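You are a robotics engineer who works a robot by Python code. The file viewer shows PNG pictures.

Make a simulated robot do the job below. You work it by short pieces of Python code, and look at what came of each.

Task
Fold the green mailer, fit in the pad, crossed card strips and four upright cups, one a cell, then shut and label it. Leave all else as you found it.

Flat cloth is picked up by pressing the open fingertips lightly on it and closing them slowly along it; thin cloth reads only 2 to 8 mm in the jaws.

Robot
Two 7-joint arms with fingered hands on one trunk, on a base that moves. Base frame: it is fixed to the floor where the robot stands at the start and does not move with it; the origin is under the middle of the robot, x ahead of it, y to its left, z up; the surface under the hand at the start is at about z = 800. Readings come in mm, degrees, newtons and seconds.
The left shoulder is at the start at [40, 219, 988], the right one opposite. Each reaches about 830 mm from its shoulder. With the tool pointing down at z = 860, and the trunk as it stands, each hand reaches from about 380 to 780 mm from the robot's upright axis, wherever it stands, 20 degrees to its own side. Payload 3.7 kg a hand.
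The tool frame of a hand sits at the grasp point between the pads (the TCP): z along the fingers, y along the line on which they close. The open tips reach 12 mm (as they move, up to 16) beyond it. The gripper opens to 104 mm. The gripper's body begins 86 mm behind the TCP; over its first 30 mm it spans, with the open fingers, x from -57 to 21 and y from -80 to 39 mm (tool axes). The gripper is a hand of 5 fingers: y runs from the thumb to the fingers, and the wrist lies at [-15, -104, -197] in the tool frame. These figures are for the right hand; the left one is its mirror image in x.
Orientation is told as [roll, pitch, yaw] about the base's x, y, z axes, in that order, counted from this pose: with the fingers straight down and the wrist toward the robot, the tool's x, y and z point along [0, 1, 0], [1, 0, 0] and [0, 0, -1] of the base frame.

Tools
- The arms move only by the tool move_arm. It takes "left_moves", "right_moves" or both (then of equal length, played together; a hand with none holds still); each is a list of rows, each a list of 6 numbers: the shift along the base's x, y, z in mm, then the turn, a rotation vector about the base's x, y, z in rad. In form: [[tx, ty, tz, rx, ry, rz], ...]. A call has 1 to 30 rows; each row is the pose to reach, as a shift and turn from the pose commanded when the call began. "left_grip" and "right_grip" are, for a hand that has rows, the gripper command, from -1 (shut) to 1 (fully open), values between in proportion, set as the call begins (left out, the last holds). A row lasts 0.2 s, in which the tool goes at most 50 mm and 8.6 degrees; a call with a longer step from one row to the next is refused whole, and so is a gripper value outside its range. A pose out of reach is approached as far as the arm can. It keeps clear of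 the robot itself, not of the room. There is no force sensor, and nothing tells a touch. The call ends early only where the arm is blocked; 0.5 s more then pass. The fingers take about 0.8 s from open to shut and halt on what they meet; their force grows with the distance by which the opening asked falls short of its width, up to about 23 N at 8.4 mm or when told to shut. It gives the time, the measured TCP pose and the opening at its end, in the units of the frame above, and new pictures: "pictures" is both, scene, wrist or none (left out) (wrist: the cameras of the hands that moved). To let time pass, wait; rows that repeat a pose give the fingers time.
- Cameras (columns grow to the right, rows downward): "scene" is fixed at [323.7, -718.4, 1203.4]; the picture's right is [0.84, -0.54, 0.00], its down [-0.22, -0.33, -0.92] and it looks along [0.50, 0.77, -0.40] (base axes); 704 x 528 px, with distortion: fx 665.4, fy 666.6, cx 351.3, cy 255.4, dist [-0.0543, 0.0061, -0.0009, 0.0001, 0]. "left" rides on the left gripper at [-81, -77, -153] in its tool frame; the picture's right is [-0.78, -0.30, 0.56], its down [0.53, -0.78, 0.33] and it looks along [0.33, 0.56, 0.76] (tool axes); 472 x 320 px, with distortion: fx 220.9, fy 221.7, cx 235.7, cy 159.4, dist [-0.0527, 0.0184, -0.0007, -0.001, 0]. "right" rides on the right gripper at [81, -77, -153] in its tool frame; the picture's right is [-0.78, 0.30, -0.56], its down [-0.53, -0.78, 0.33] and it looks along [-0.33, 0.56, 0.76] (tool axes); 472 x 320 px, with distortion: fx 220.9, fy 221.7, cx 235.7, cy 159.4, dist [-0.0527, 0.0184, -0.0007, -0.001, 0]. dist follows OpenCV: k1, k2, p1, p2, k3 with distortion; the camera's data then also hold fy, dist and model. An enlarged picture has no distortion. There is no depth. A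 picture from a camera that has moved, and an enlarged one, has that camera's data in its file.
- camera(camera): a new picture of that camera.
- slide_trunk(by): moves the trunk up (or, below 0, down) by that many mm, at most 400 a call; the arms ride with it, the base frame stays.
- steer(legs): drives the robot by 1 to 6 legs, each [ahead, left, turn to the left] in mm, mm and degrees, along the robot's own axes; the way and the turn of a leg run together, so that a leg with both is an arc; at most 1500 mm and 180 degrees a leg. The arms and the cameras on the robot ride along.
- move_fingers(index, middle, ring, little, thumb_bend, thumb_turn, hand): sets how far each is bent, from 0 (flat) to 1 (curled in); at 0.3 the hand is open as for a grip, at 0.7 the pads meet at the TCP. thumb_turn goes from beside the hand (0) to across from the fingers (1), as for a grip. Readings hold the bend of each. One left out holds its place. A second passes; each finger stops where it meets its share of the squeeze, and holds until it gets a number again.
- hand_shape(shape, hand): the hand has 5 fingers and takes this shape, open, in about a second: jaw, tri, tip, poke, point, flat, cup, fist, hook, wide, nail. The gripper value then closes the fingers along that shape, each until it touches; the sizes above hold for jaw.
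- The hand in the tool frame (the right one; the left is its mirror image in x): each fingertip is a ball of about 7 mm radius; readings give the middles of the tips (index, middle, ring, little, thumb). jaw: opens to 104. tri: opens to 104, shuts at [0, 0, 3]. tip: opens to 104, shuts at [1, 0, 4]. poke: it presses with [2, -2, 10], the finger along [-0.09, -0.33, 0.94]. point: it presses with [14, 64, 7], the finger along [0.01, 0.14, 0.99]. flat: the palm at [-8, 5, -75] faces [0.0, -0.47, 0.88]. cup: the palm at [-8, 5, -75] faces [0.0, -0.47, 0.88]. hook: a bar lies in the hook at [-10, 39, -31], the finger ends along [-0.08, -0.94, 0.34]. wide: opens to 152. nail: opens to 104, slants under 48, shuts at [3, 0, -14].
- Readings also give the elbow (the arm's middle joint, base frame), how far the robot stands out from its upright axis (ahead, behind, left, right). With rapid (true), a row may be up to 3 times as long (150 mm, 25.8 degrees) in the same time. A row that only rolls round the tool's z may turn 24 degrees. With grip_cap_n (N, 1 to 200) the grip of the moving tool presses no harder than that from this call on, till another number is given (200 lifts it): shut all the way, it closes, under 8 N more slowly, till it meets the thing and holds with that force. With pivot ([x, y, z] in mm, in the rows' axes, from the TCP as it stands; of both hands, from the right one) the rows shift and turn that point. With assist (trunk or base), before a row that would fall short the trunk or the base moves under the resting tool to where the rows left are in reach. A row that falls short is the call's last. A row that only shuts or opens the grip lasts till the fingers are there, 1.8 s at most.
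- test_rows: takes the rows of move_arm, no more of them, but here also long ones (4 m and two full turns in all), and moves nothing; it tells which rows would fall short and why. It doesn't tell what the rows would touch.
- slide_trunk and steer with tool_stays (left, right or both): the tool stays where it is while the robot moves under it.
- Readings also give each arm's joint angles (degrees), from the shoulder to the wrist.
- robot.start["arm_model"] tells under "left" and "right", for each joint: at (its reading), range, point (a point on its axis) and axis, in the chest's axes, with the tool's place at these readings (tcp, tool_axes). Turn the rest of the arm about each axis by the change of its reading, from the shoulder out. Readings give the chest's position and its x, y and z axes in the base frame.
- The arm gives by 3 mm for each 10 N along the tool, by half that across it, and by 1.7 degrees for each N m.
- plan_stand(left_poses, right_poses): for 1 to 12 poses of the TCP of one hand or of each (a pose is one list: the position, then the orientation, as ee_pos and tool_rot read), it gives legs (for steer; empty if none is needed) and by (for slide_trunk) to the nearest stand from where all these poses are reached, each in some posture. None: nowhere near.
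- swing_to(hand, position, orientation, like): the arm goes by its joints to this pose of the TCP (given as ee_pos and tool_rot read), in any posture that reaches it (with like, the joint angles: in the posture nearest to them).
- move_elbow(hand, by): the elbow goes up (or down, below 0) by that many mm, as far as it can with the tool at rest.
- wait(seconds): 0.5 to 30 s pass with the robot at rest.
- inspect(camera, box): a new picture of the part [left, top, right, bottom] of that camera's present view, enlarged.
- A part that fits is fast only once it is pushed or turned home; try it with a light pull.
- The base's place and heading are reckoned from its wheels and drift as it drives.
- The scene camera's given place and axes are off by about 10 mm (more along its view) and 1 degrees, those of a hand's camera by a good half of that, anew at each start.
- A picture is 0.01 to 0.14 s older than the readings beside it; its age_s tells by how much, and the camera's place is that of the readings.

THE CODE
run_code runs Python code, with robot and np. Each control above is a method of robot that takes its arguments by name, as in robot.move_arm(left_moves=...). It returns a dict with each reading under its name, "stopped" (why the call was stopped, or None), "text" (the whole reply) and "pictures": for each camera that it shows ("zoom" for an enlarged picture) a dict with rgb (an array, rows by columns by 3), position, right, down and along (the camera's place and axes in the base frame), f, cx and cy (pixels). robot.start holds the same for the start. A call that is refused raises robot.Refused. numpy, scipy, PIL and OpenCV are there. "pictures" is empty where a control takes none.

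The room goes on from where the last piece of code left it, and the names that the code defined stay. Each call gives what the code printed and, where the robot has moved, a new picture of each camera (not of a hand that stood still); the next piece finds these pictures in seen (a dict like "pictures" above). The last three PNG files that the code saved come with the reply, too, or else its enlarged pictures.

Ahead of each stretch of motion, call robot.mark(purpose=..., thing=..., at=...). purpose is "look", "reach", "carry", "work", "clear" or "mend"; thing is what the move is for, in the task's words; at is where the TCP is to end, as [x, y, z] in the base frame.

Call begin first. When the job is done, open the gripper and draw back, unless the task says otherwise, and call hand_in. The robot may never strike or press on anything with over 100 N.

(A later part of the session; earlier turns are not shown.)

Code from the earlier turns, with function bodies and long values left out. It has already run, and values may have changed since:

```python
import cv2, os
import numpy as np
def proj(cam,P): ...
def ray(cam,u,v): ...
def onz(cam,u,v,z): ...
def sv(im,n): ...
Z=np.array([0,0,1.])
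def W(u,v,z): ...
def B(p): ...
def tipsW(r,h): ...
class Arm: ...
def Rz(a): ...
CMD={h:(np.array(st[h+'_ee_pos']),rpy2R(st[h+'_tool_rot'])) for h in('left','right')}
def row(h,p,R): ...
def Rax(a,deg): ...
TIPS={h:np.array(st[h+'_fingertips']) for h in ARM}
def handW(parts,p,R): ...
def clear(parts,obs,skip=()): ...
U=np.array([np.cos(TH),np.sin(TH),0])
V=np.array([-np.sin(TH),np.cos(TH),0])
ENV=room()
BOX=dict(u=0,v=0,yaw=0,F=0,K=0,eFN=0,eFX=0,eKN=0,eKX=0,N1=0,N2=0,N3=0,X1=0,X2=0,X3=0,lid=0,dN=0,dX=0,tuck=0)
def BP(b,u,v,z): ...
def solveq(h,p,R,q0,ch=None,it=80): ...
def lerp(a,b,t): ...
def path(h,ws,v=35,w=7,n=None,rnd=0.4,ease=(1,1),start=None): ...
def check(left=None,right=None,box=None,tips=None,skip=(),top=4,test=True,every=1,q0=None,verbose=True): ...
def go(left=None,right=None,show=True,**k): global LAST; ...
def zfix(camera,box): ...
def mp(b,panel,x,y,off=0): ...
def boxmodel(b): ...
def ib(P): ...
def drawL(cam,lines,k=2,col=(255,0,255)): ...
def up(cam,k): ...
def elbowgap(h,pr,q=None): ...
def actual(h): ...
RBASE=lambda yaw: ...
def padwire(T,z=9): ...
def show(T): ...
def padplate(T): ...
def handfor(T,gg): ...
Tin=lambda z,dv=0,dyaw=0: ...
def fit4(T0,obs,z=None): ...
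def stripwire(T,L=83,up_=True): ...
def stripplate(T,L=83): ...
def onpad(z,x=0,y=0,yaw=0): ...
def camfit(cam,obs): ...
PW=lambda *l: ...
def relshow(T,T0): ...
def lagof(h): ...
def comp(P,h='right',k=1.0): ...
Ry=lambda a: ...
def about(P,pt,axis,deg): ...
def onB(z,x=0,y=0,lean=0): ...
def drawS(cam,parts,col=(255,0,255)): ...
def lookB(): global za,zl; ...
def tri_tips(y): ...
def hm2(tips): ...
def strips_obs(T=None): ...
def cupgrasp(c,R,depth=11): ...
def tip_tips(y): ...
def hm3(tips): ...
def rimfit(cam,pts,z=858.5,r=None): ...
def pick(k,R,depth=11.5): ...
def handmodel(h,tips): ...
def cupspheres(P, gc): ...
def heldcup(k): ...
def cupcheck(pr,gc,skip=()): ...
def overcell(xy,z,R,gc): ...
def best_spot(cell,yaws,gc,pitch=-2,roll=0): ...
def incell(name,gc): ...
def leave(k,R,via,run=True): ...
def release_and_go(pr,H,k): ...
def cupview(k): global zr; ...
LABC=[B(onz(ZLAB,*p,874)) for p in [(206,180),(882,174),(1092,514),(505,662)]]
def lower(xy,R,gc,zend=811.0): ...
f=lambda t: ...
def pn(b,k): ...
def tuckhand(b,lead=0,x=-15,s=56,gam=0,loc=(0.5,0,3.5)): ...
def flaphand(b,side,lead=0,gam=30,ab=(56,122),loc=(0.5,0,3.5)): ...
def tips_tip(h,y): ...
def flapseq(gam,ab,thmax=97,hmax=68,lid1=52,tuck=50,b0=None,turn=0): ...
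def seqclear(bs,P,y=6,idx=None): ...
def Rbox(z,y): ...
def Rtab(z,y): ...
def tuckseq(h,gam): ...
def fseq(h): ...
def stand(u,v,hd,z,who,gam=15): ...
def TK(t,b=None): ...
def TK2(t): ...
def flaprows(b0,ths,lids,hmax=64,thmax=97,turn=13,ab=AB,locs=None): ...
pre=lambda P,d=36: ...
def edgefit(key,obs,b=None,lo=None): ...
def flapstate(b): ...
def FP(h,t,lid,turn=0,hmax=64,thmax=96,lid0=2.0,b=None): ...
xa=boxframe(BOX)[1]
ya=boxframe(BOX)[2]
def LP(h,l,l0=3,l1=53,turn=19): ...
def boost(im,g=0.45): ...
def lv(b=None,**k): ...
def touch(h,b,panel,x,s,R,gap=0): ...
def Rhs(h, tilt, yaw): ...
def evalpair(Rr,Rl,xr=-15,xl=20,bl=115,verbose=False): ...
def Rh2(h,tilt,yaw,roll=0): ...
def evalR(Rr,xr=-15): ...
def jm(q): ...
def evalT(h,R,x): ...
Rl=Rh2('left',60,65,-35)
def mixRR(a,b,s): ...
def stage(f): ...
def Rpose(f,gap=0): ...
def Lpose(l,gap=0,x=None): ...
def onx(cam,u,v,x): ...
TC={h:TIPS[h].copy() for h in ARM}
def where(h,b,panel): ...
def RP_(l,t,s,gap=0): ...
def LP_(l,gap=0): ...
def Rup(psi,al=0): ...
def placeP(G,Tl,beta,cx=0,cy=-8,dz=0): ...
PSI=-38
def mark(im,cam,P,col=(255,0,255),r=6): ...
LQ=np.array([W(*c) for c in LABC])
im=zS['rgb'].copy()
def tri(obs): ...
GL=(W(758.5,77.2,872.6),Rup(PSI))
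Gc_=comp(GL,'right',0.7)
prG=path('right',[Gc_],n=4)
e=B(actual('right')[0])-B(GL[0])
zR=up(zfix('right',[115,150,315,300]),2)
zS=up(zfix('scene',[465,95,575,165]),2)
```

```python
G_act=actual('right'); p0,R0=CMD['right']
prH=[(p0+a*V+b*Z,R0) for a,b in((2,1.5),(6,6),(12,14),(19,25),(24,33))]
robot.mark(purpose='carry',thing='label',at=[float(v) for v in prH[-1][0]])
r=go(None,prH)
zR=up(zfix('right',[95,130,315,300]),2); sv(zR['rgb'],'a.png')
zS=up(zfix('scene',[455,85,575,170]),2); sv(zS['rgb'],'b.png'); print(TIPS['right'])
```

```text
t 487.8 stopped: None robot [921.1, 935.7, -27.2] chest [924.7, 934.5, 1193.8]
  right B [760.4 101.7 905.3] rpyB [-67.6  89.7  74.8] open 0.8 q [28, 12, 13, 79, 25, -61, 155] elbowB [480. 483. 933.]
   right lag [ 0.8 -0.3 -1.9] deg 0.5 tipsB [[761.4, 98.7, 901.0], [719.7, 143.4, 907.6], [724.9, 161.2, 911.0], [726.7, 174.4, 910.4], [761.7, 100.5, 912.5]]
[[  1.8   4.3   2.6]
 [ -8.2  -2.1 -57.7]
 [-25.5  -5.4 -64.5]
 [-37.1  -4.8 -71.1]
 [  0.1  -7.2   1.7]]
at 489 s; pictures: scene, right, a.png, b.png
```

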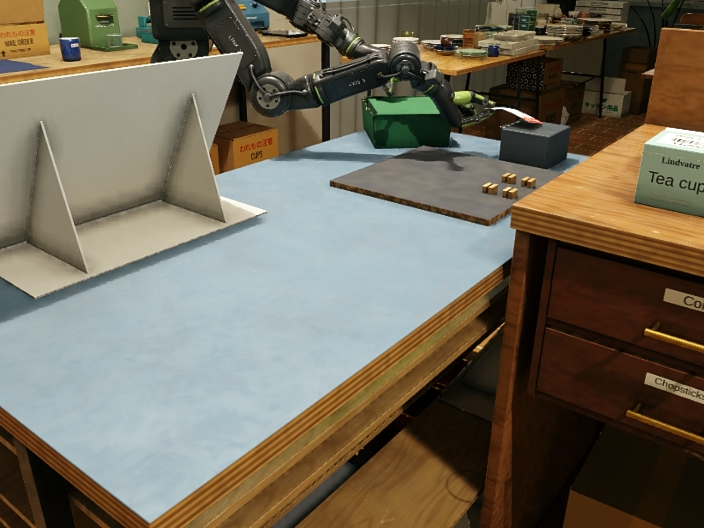

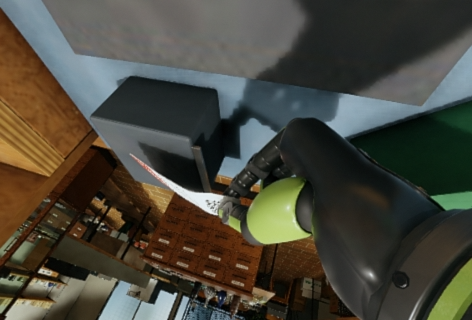

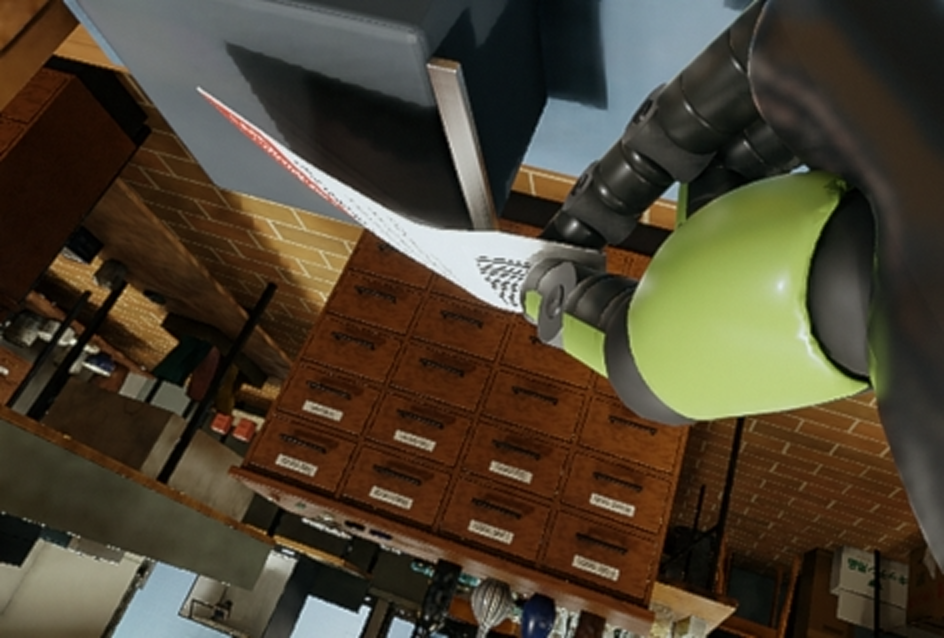

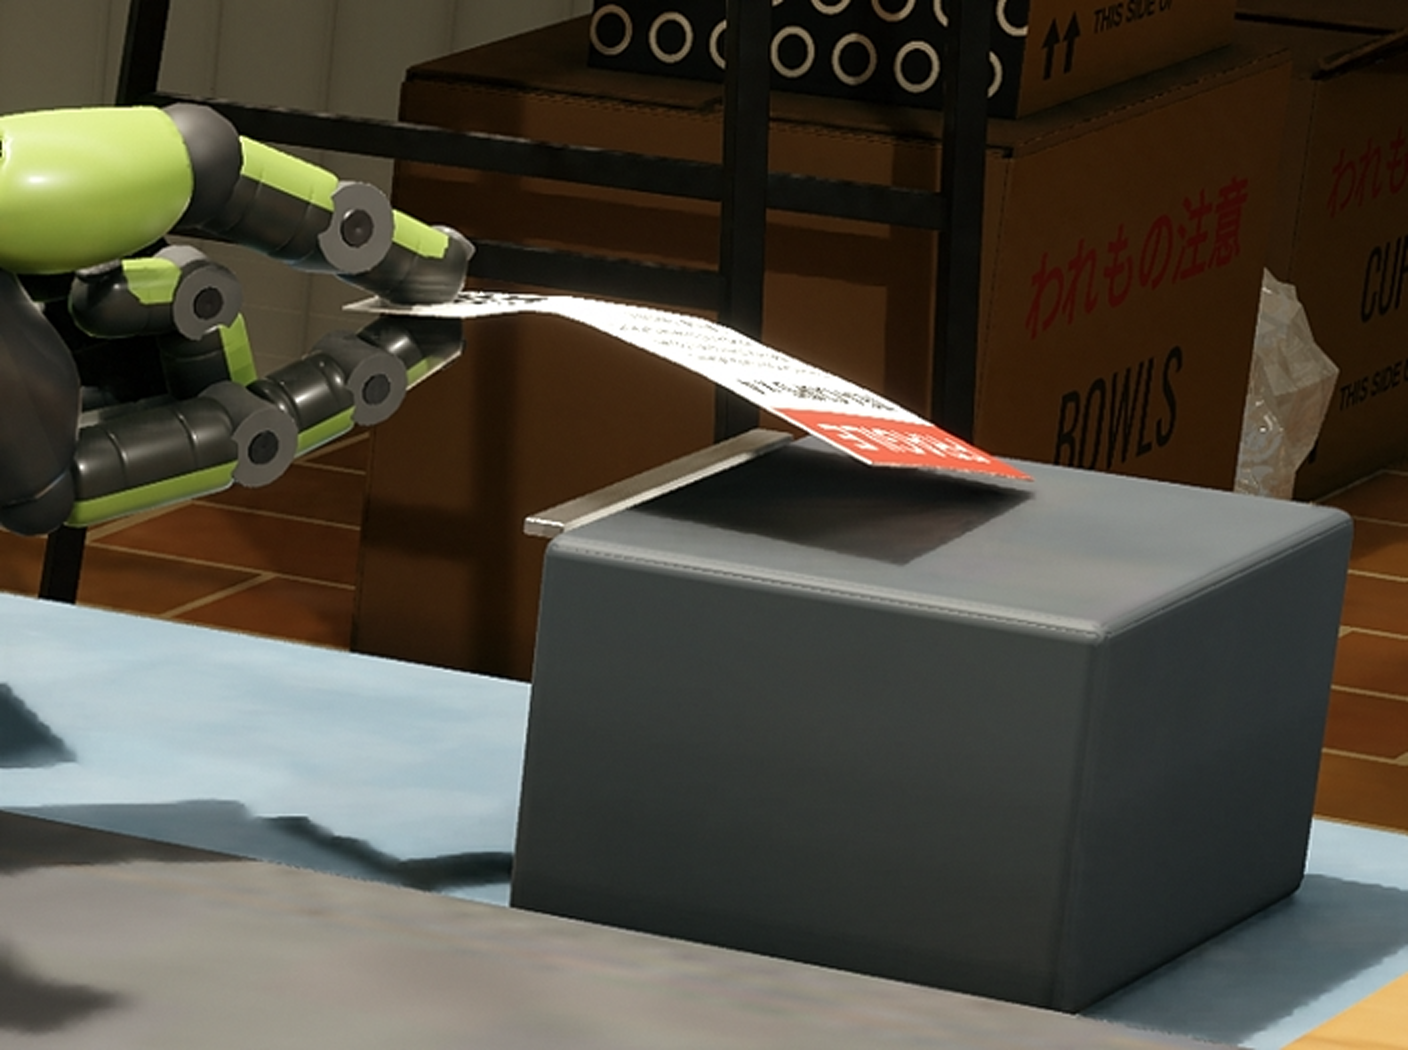

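```python
zL=up(zfix('left',[270,35,370,105]),2); sv(zL['rgb'],'c.png')
zR=up(zfix('right',[115,135,255,235]),2); sv(zR['rgb'],'a.png')
zS=up(zfix('scene',[475,92,550,132]),2); sv(zS['rgb'],'b.png')
```

```text
at 492 s; pictures: c.png, a.png, b.png
```

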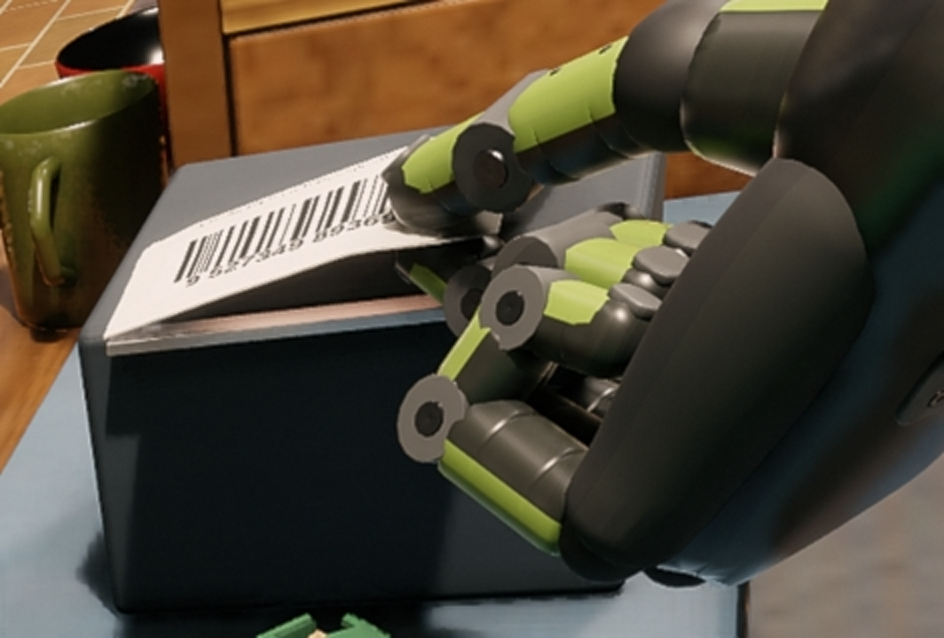

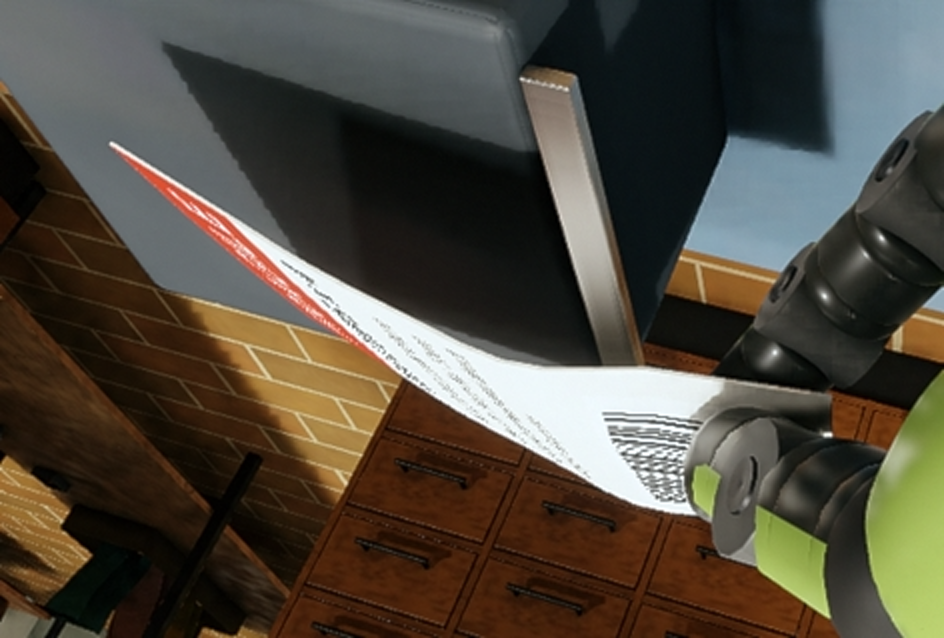

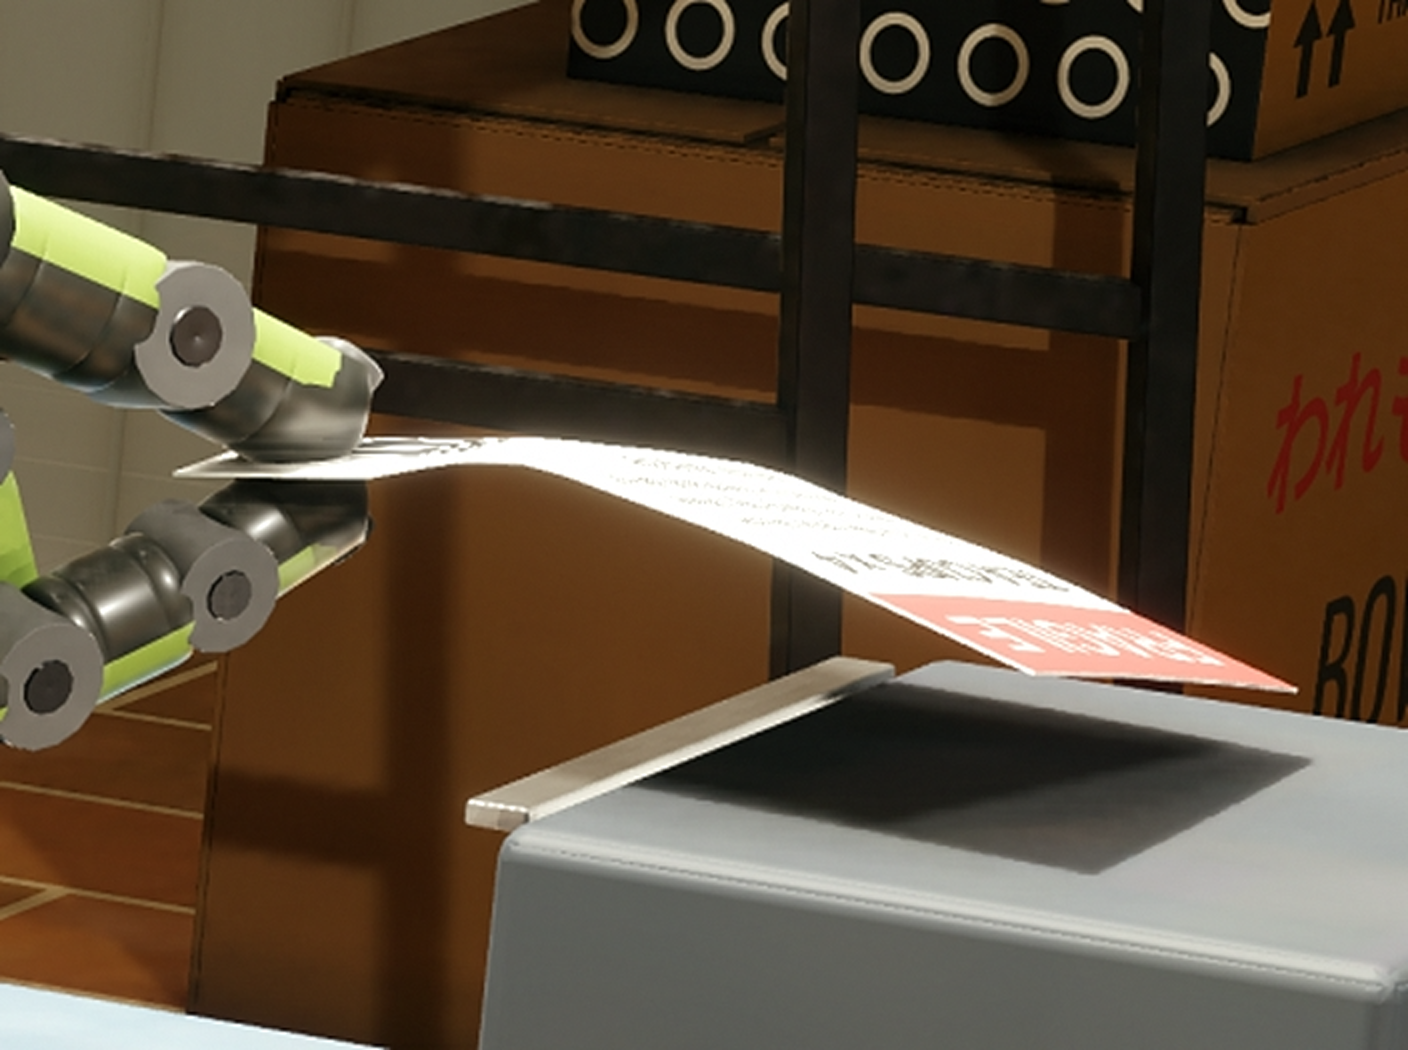

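```python
print('near-',tri([(zR,(830,393)),(zS,(174,473)),(zL,(500,236))])); print('far-',tri([(zR,(110,144)),(zS,(1033,674))]))
for u in (818,821,824): 
    out=[]
    for cam,uv in ((zS,(1297,690)),(zL,(104,337))):
        d=ray(cam,*uv); o=cam['position']
        if cam is zS: t=(u-B(o)[0])/(d@U)
        else: t=(u-712-B(o)[1])/(d@V)
        out.append(B(o+t*d).round(1).tolist())
    print(u,out)
for u in (748,750,752):
    d=ray(zS,1033,674); o=zS['position']; print(B(o+(u-B(o)[0])/(d@U)*d).round(1),end=' ')
    d=ray(zR,110,144); o=zR['position']; print(B(o+(u-B(o)[0])/(d@U)*d).round(1))
zS2=up(zfix('scene',[475,92,550,132]),2); sv(zS2['rgb'],'b.png')
```

```text
near- (array([749.4, 109.1, 903.6]), [[-0.1, 2.5], [7.2, -10.5], [4.0, 9.8]])
far- (array([744. ,  -1.1, 895.5]), [[3.9, -5.7], [3.2, -7.1]])
818 [[818.0, -3.2, 880.2], [825.2, 106.0, 894.1]]
821 [[821.0, -2.1, 879.5], [824.3, 109.0, 895.2]]
824 [[824.0, -0.9, 878.9], [823.4, 112.0, 896.4]]
[748.    0.9 893.6] [748.   -4.5 894.4]
[750.    1.7 893.1] [750.   -6.2 893.3]
[752.    2.5 892.7] [752.   -8.  892.2]
at 494 s; pictures: b.png
```

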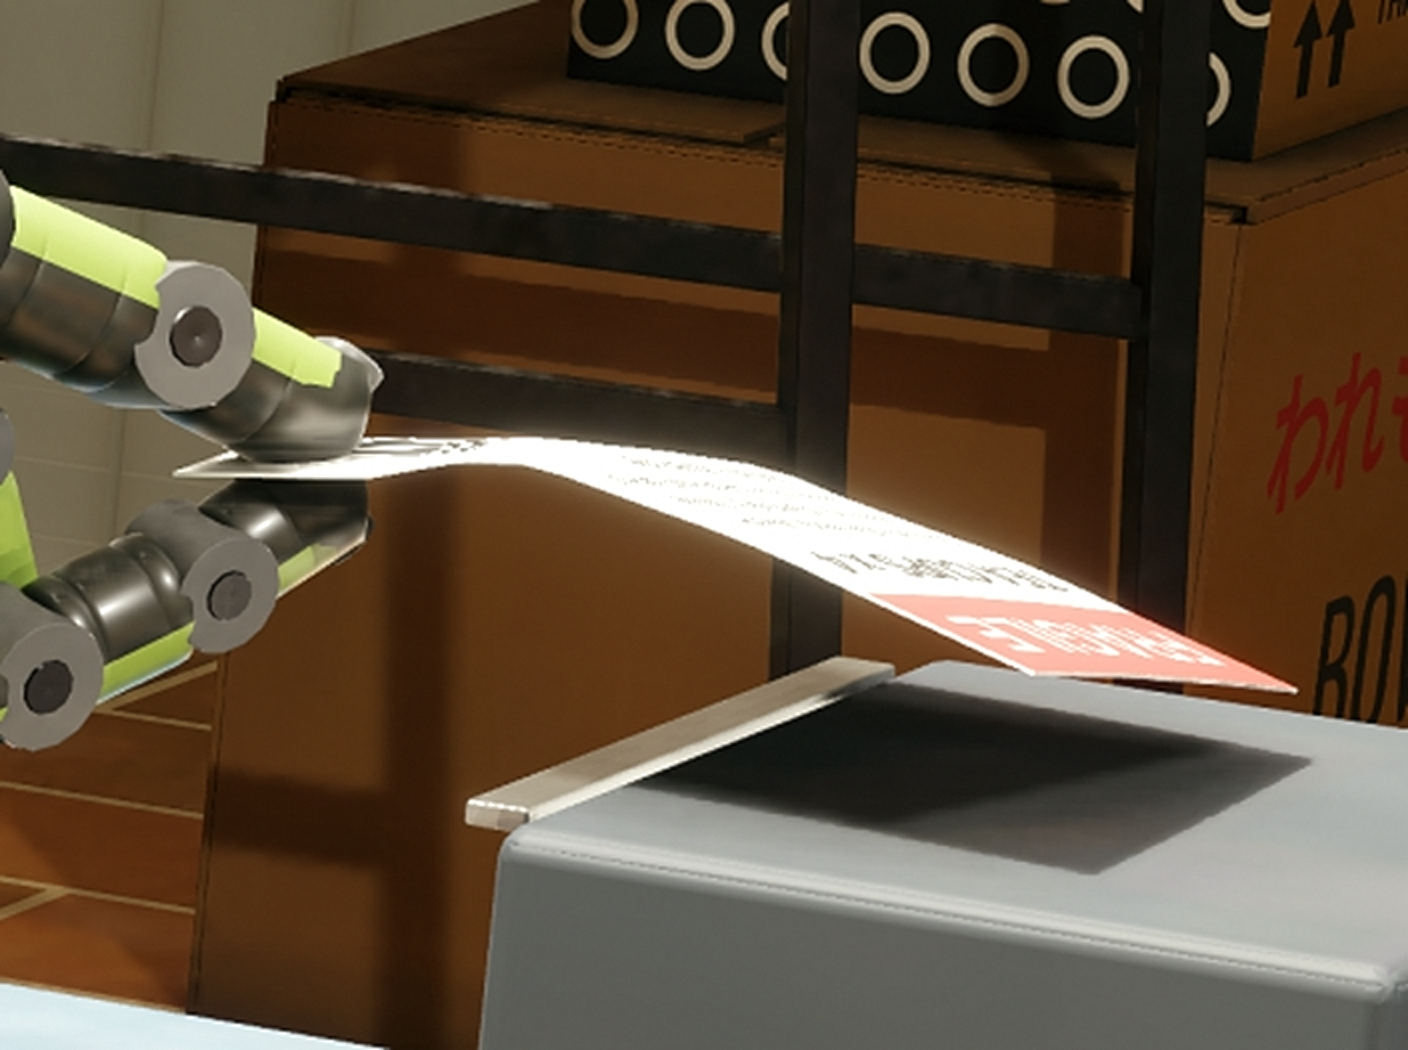

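```python
GA_=actual('right')
LC_=np.array([W(749.5,109,904),W(747.5,-3,894.5),W(822,-2,879.5),W(824,110,895.5)])   # near-, far-, far+, near+
LT=(LC_-GA_[0])@GA_[1]      # in the tool frame
ex=LC_[2]-LC_[1]; ex/=np.linalg.norm(ex); ey=(LC_[0]+LC_[3]-LC_[1]-LC_[2]); ey-=(ey@ex)*ex; ey/=np.linalg.norm(ey)
FM=(LC_[1]+LC_[2])/2; RLn=np.c_[ex,ey,np.cross(ex,ey)]
def place2(beta,roll=0,cx=0,yf=-65,z=80.5):
    Rt=Rax(xa,beta)@Rax(ya,roll)@np.c_[xa,ya,Z]; D=Rt@RLn.T
    return (BP(BOX,cx,yf,z)+D@(GA_[0]-FM),D@GA_[1])
def labW(P): return LT@P[1].T+P[0]
q0=np.array(LAST['right_joint angles'])
for roll in (0,4):
  for beta in (26,30,34,38):
    P=place2(beta,roll); q=q0
    for s in (0.25,0.5,0.75,1): q,e,_=solveq('right',*lerp(GA_,P,s),q)
    print(roll,beta,ib(P[0]),q.round().astype(int).tolist(),round(e),clear(handW(handmodel('right',tips_tip('right',15)),*P),boxmodel(BOX))[:2],[ib(p).round().tolist() for p in labW(P)])
```

```text
0 26 [-25.6  29.3 127.7] [14, 13, 15, 105, 62, -100, 151] 0 [(7.3, 'palm', 'lid'), (8.1, 'index', 'lid')] [[-36.0, 38.0, 127.0], [-38.0, -65.0, 80.0], [38.0, -65.0, 80.0], [39.0, 35.0, 133.0]]
0 30 [-25.6  25.8 134.1] [18, 12, 15, 104, 61, -105, 155] 0 [(17.1, 'index', 'lid'), (17.2, 'palm', 'lid')] [[-36.0, 34.0, 134.0], [-38.0, -65.0, 80.0], [38.0, -65.0, 80.0], [39.0, 31.0, 140.0]]
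0 34 [-25.6  21.8 140.3] [21, 12, 15, 102, 60, -109, 159] 0 [(25.4, 'index', 'lid'), (27.0, 'palm', 'lid')] [[-36.0, 30.0, 141.0], [-38.0, -65.0, 80.0], [38.0, -65.0, 80.0], [39.0, 27.0, 146.0]]
0 38 [-25.7  17.5 146.2] [24, 12, 15, 100, 60, -113, 162] 0 [(33.6, 'index', 'lid'), (36.6, 'palm', 'lid')] [[-36.0, 26.0, 147.0], [-38.0, -65.0, 80.0], [38.0, -65.0, 80.0], [39.0, 22.0, 153.0]]
4 26 [-25.5  28.5 129.3] [16, 14, 14, 106, 60, -102, 151] 0 [(11.9, 'index', 'lid'), (12.6, 'palm', 'lid')] [[-36.0, 36.0, 129.0], [-38.0, -66.0, 83.0], [38.0, -64.0, 78.0], [39.0, 36.0, 130.0]]
4 30 [-25.5  24.9 135.7] [19, 14, 14, 104, 60, -107, 155] 0 [(20.2, 'index', 'lid'), (22.4, 'palm', 'lid')] [[-36.0, 33.0, 136.0], [-38.0, -66.0, 83.0], [38.0, -64.0, 78.0], [39.0, 32.0, 138.0]]
4 34 [-25.5  20.8 141.8] [23, 13, 14, 102, 59, -111, 158] 0 [(28.3, 'index', 'lid'), (31.8, 'palm', 'N2')] [[-36.0, 29.0, 143.0], [-38.0, -66.0, 83.0], [38.0, -64.0, 78.0], [39.0, 28.0, 144.0]]
4 38 [-25.5  16.3 147.6] [26, 14, 12, 99, 61, -113, 162] 0 [(36.3, 'index', 'lid'), (40.7, 'palm', 'N2')] [[-36.0, 24.0, 149.0], [-38.0, -66.0, 83.0], [38.0, -64.0, 78.0], [39.0, 24.0, 150.0]]
at 494 s; pictures: none, as the robot has not moved
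```

```python
Rflat=Rz(43)@Rup(PSI)                       # hand orientation with the label flat and square on the lid
dvec=0.66*xa-0.75*ya; dvec/=np.linalg.norm(dvec); axd=np.cross(Z,dvec)
def Ral(a): return Rax(axd,a)@Rflat
print('check pitch',Ral(20)[2,2])
ZLID=80.0
def first(a,gap=0): R=Ral(a); return (BP(BOX,38,-65,ZLID+gap)-R@LT[2],R)
pinch_flat=BP(BOX,-38+11,49-7.5,ZLID)       # where the TCP would be with the label flat
print('TCP from near corner',np.round([(GA_[0]-LC_[0])@U,(GA_[0]-LC_[0])@V],1))
def final(a,h,sh): return (pinch_flat+sh*dvec+h*Z,Ral(a))
hmR=handmodel('right',tips_tip('right',7)); hmO=handmodel('right',tips_tip('right',15))
for nm,P in [('first%d'%a,first(a)) for a in (8,12,16)]+[('final%d'%a,final(a,h,8)) for a,h in((22,35),(26,32),(30,30))]:
    q=q0
    for s in (0.25,0.5,0.75,1): q,e,_=solveq('right',*lerp(GA_,P,s),q)
    print(nm,ib(P[0]),q.round().astype(int).tolist(),round(e),clear(handW(hmR,*P),boxmodel(BOX))[:2],clear(handW(hmO,*P),boxmodel(BOX))[:1],[ib(p).round().tolist() for p in labW(P)])
# model against the picture: lowest points of the hand
zS=up(zfix('scene',[440,80,520,140]),2); im=zS['rgb'].copy()
for k,S in handW(handmodel('right',TIPS['right']),*actual('right')).items():
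    if k in('index','middle','palm','little'):
        for s_ in S[::2]:
            u,v=proj(zS,s_[None,:3])[0]; cv2.circle(im,(int(u),int(v)),int(s_[3]*zS['f']/((s_[:3]-zS['position'])@zS['along'])),(255,0,255),1,cv2.LINE_AA)
sv(im,'a.png')
```

```text
check pitch -0.33579057201974544
TCP from near corner [10.9 -7.3]
first8 [-19.8  35.7 121.6] [10, 17, 8, 114, 52, -92, 142] 0 [(4.0, 'middle', 'lid'), (7.5, 'middle', 'tuck')] [(4.0, 'middle', 'lid')] [[-31.0, 43.0, 122.0], [-35.0, -67.0, 102.0], [38.0, -65.0, 80.0], [43.0, 45.0, 107.0]]
first12 [-17.7  33.3 129.5] [13, 17, 6, 114, 50, -98, 146] 0 [(14.2, 'middle', 'lid'), (18.6, 'middle', 'tuck')] [(14.2, 'middle', 'lid')] [[-28.0, 41.0, 131.0], [-34.0, -69.0, 105.0], [38.0, -65.0, 80.0], [44.0, 43.0, 112.0]]
first16 [-15.2  30.5 137.1] [17, 17, 5, 114, 48, -103, 149] 0 [(24.3, 'middle', 'lid'), (29.2, 'middle', 'tuck')] [(24.3, 'middle', 'lid')] [[-26.0, 38.0, 139.0], [-32.0, -70.0, 108.0], [38.0, -65.0, 80.0], [46.0, 41.0, 118.0]]
final22 [-21.7  35.5 115. ] [18, 17, 3, 112, 45, -107, 149] 0 [(6.2, 'middle', 'lid'), (9.9, 'middle', 'tuck')] [(6.2, 'middle', 'lid')] [[-32.0, 43.0, 118.0], [-41.0, -62.0, 79.0], [27.0, -55.0, 47.0], [38.0, 48.0, 92.0]]
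final26 [-21.7  35.5 112. ] [20, 17, 1, 110, 43, -110, 150] 0 [(5.9, 'middle', 'lid'), (9.2, 'middle', 'tuck')] [(5.9, 'middle', 'lid')] [[-32.0, 42.0, 116.0], [-43.0, -60.0, 72.0], [24.0, -51.0, 37.0], [37.0, 49.0, 87.0]]
final30 [-21.7  35.5 110. ] [23, 18, -2, 109, 43, -113, 153] 0 [(6.7, 'middle', 'lid'), (9.6, 'middle', 'tuck')] [(6.1, 'index', 'lid')] [[-32.0, 42.0, 115.0], [-45.0, -58.0, 66.0], [20.0, -47.0, 29.0], [36.0, 51.0, 84.0]]
at 496 s; pictures: a.png
```

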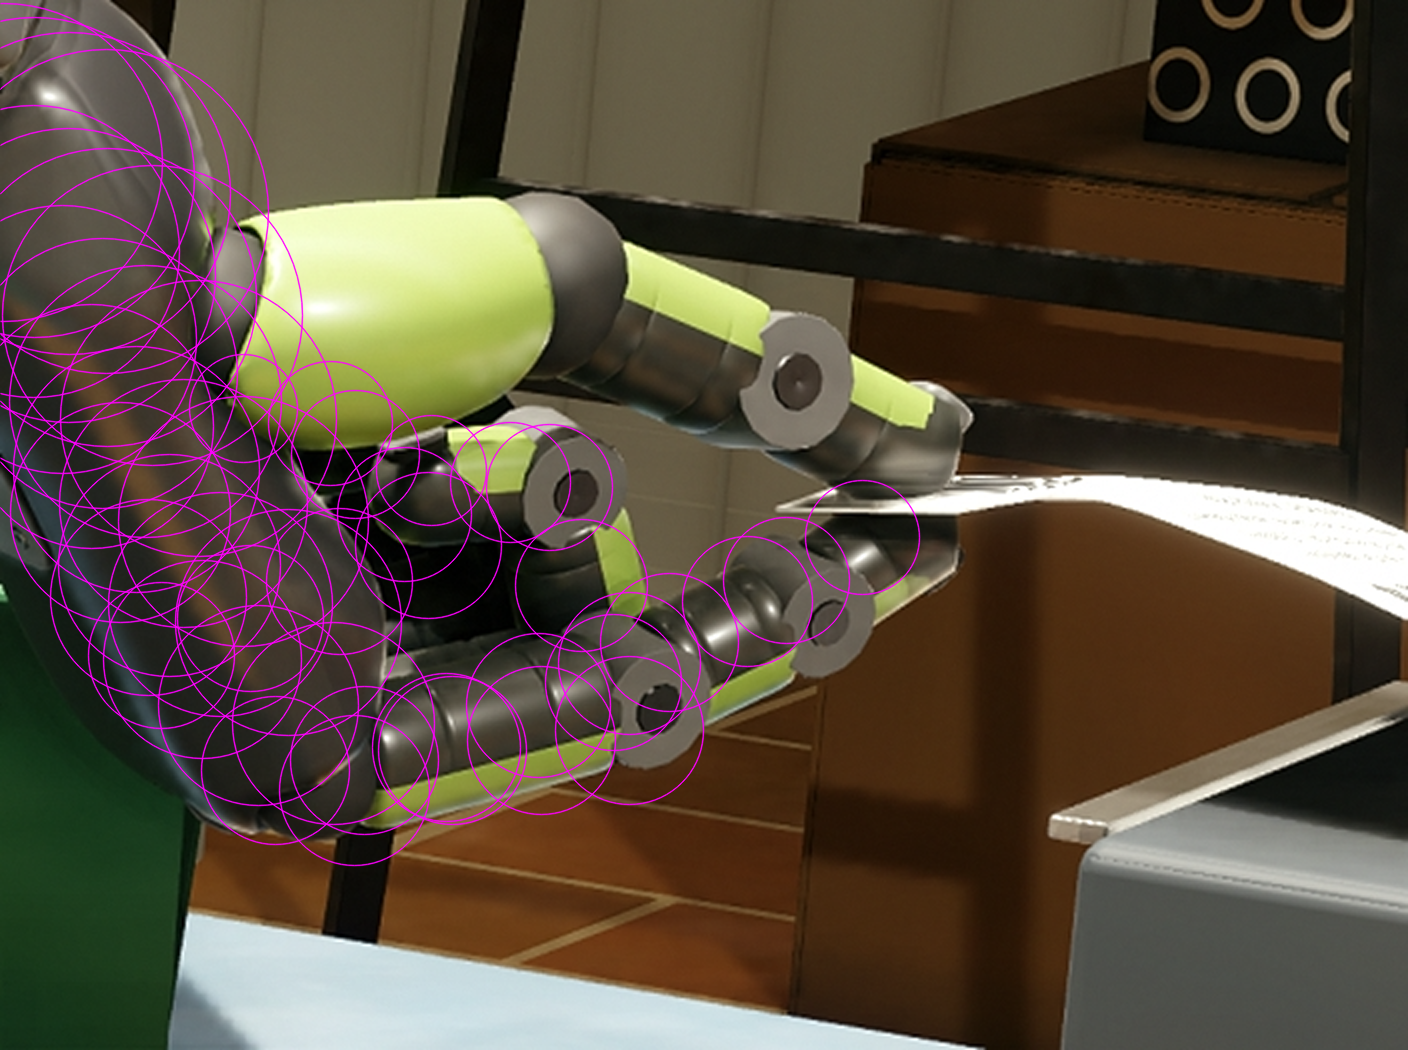

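```python
def labS(P):
    C=labW(P); return np.array([np.r_[(1-a)*((1-b)*C[0]+b*C[1])+a*((1-b)*C[3]+b*C[2]),3] for a in np.linspace(0,1,6) for b in np.linspace(0,1,8)])
HV_=first(12,11); P0=CMD['right']
ws=[(P0[0]+22*V+24*Z-3*U,mixRR(P0[1],HV_[1],0.08)),(BP(BOX,-115,-45,158),mixRR(P0[1],HV_[1],0.55)),(HV_[0]+12*Z-18*xa-10*ya,mixRR(P0[1],HV_[1],0.95)),HV_]
prI=path('right',ws,v=30,w=6)
LW=(BP(BOX,66,-52,116),Rl)
plI=path('left',[(CMD['left'][0]+12*Z+14*xa-25*ya,Rl),LW],n=7); plI+= [plI[-1]]*(len(prI)-len(plI))
_=check(plI,prI,BOX,top=5,test=False)
hl=handmodel('left',TC['left'])
for P,L in zip(prI,plI):
    print(ib(P[0]),clear({'lab':labS(P)},{**{k:ENV[k] for k in('lbox','table')},**boxmodel(BOX)})[0],clear({'lab':labS(P)},handW(hl,*L))[0])
print(elbowgap('right',prI))
print(robot.test_rows(left_moves=[row('left',*x) for x in plI],right_moves=[row('right',*x) for x in prI])['text'].split('\n')[0])
```

```text
11 rows; closest: [(14.9, 'l:thumb_tip', 'lid', 0), (17.1, 'l:index_tip', 'lid', 0), (18.1, 'l:thumb', 'lid', 0), (22.4, 'l:index', 'lid', 0), (24.5, 'r:palm', 'N1', 0)]
  arm: [(96.1, 'l:thumb', 'r:thumb_tip', 10), (98.9, 'l:thumb', 'r:thumb', 10), (103.8, 'l:thumb', 'r:index_tip', 9)]
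   left q [69, 14, -88, 85, 20, -45, 91] elbow [ 965.  793. 1082.]
   right q [15, 17, 7, 115, 50, -100, 147] elbow [408. 512. 906.]
[-171.7 -149.8  119. ] (14.5, 'lab', 'lbox') (250.1, 'lab', 'middle')
[-159.7 -130.   133.7] (27.0, 'lab', 'lbox') (219.3, 'lab', 'middle')
[-147.2 -106.5  141.5] (32.5, 'lab', 'lbox') (184.4, 'lab', 'index_tip')
[-134.6  -82.5  148. ] (51.5, 'lab', 'lid') (147.8, 'lab', 'index_tip')
[-120.4  -59.1  153.2] (49.5, 'lab', 'lid') (116.7, 'lab', 'index_tip')
[-103.3  -37.4  155.8] (44.8, 'lab', 'lid') (94.5, 'lab', 'index_tip')
[-83.5 -17.9 155.8] (37.4, 'lab', 'lid') (79.7, 'lab', 'index_tip')
[-62.5   0.3 154.3] (28.4, 'lab', 'lid') (60.6, 'lab', 'index_tip')
[-41.2  18.  151.7] (20.4, 'lab', 'lid') (38.4, 'lab', 'index_tip')
[-25.1  29.2 145.4] (12.7, 'lab', 'lid') (23.1, 'lab', 'index_tip')
[-17.7  33.3 140.5] (7.3, 'lab', 'lid') (19.0, 'lab', 'index_tip')
[(252, 929), (242, 926), (230, 922), (218, 920), (208, 918), (202, 917), (198, 915), (197, 913), (197, 911), (198, 908), (199, 906)]
every row is in reach
at 499 s; pictures: scene
```

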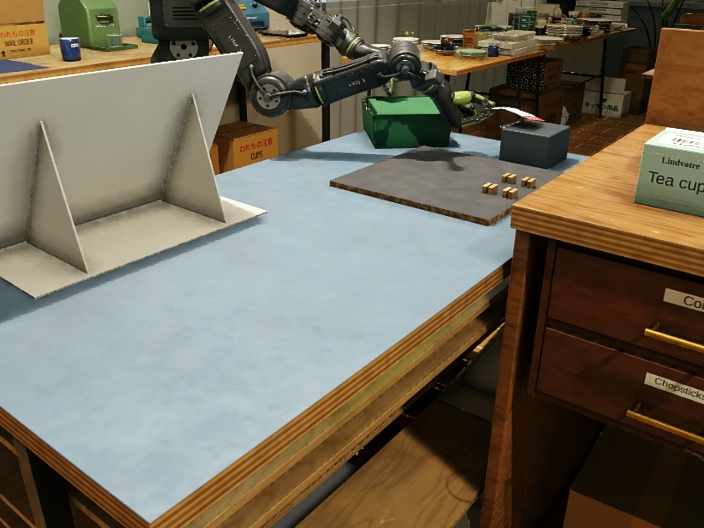

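```python
HV_=first(12,15)
ws=[(P0[0]+22*V+24*Z-3*U,mixRR(P0[1],HV_[1],0.08)),(BP(BOX,-115,-45,158),mixRR(P0[1],HV_[1],0.55)),(HV_[0]+11*Z-18*xa-10*ya,mixRR(P0[1],HV_[1],0.95)),HV_]
prI=path('right',ws,n=12); plI=plI[:7]
robot.mark(purpose='carry',thing='label',at=[float(v) for v in prI[-1][0]])
r=go(plI,prI)
def labview(sb=[365,60,460,135],lb=[170,60,420,300],rb=[60,90,300,300]):
    global zS,zL,zR
    tgt=np.array([BP(BOX,x,y,80) for x,y in((-38,49),(-38,-65),(38,-65),(38,49),(-38,49))])
    zS=up(zfix('scene',sb),1); zL=up(zfix('left',lb),1); zR=up(zfix('right',rb),1)
    lidq=np.array([mp(BOX,'lid',x,y,-1.5) for x,y in((-96,0),(96,0),(96,170),(-96,170),(-96,0))])
    for z,n,k in((zR,'a.png',3),(zL,'b.png',3),(zS,'c.png',2)): sv(drawL(z,[tgt,lidq],k),n)
labview(); print([ib(p).tolist() for p in labW(actual('right'))])
```

```text
t 501.7 stopped: None robot [921.2, 935.7, -27.2] chest [924.6, 934.7, 1193.7]
  left B [867.5 344.  915.8] rpyB [-25.4 -16.6 -53.3] open 0.1 q [69, 15, -87, 85, 20, -45, 91] elbowB [ 964.  795. 1082.]
  right B [745.3 351.2 943.8] rpyB [-11.2  78.2 173.9] open 1.3 q [15, 18, 6, 116, 51, -100, 148] elbowB [406. 511. 910.]
   left lag [ 2.  -1.   1.4] deg 0.2 tipsB [[862.9, 344.1, 913.5], [882.4, 372.3, 952.2], [893.2, 385.8, 951.7], [903.6, 395.0, 952.9], [873.4, 346.5, 911.9]]
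   right lag [-0.8  1.   0.9] deg 0.2 tipsB [[747.2, 349.8, 939.0], [688.8, 354.1, 957.8], [681.4, 370.6, 963.0], [673.8, 381.6, 964.2], [748.4, 349.7, 947.9]]
[[-28.5, 41.9, 146.7], [-33.5, -67.4, 121.0], [38.3, -63.7, 96.3], [44.1, 44.6, 128.4]]
at 503 s; pictures: scene, right, left, a.png, b.png, c.png
```

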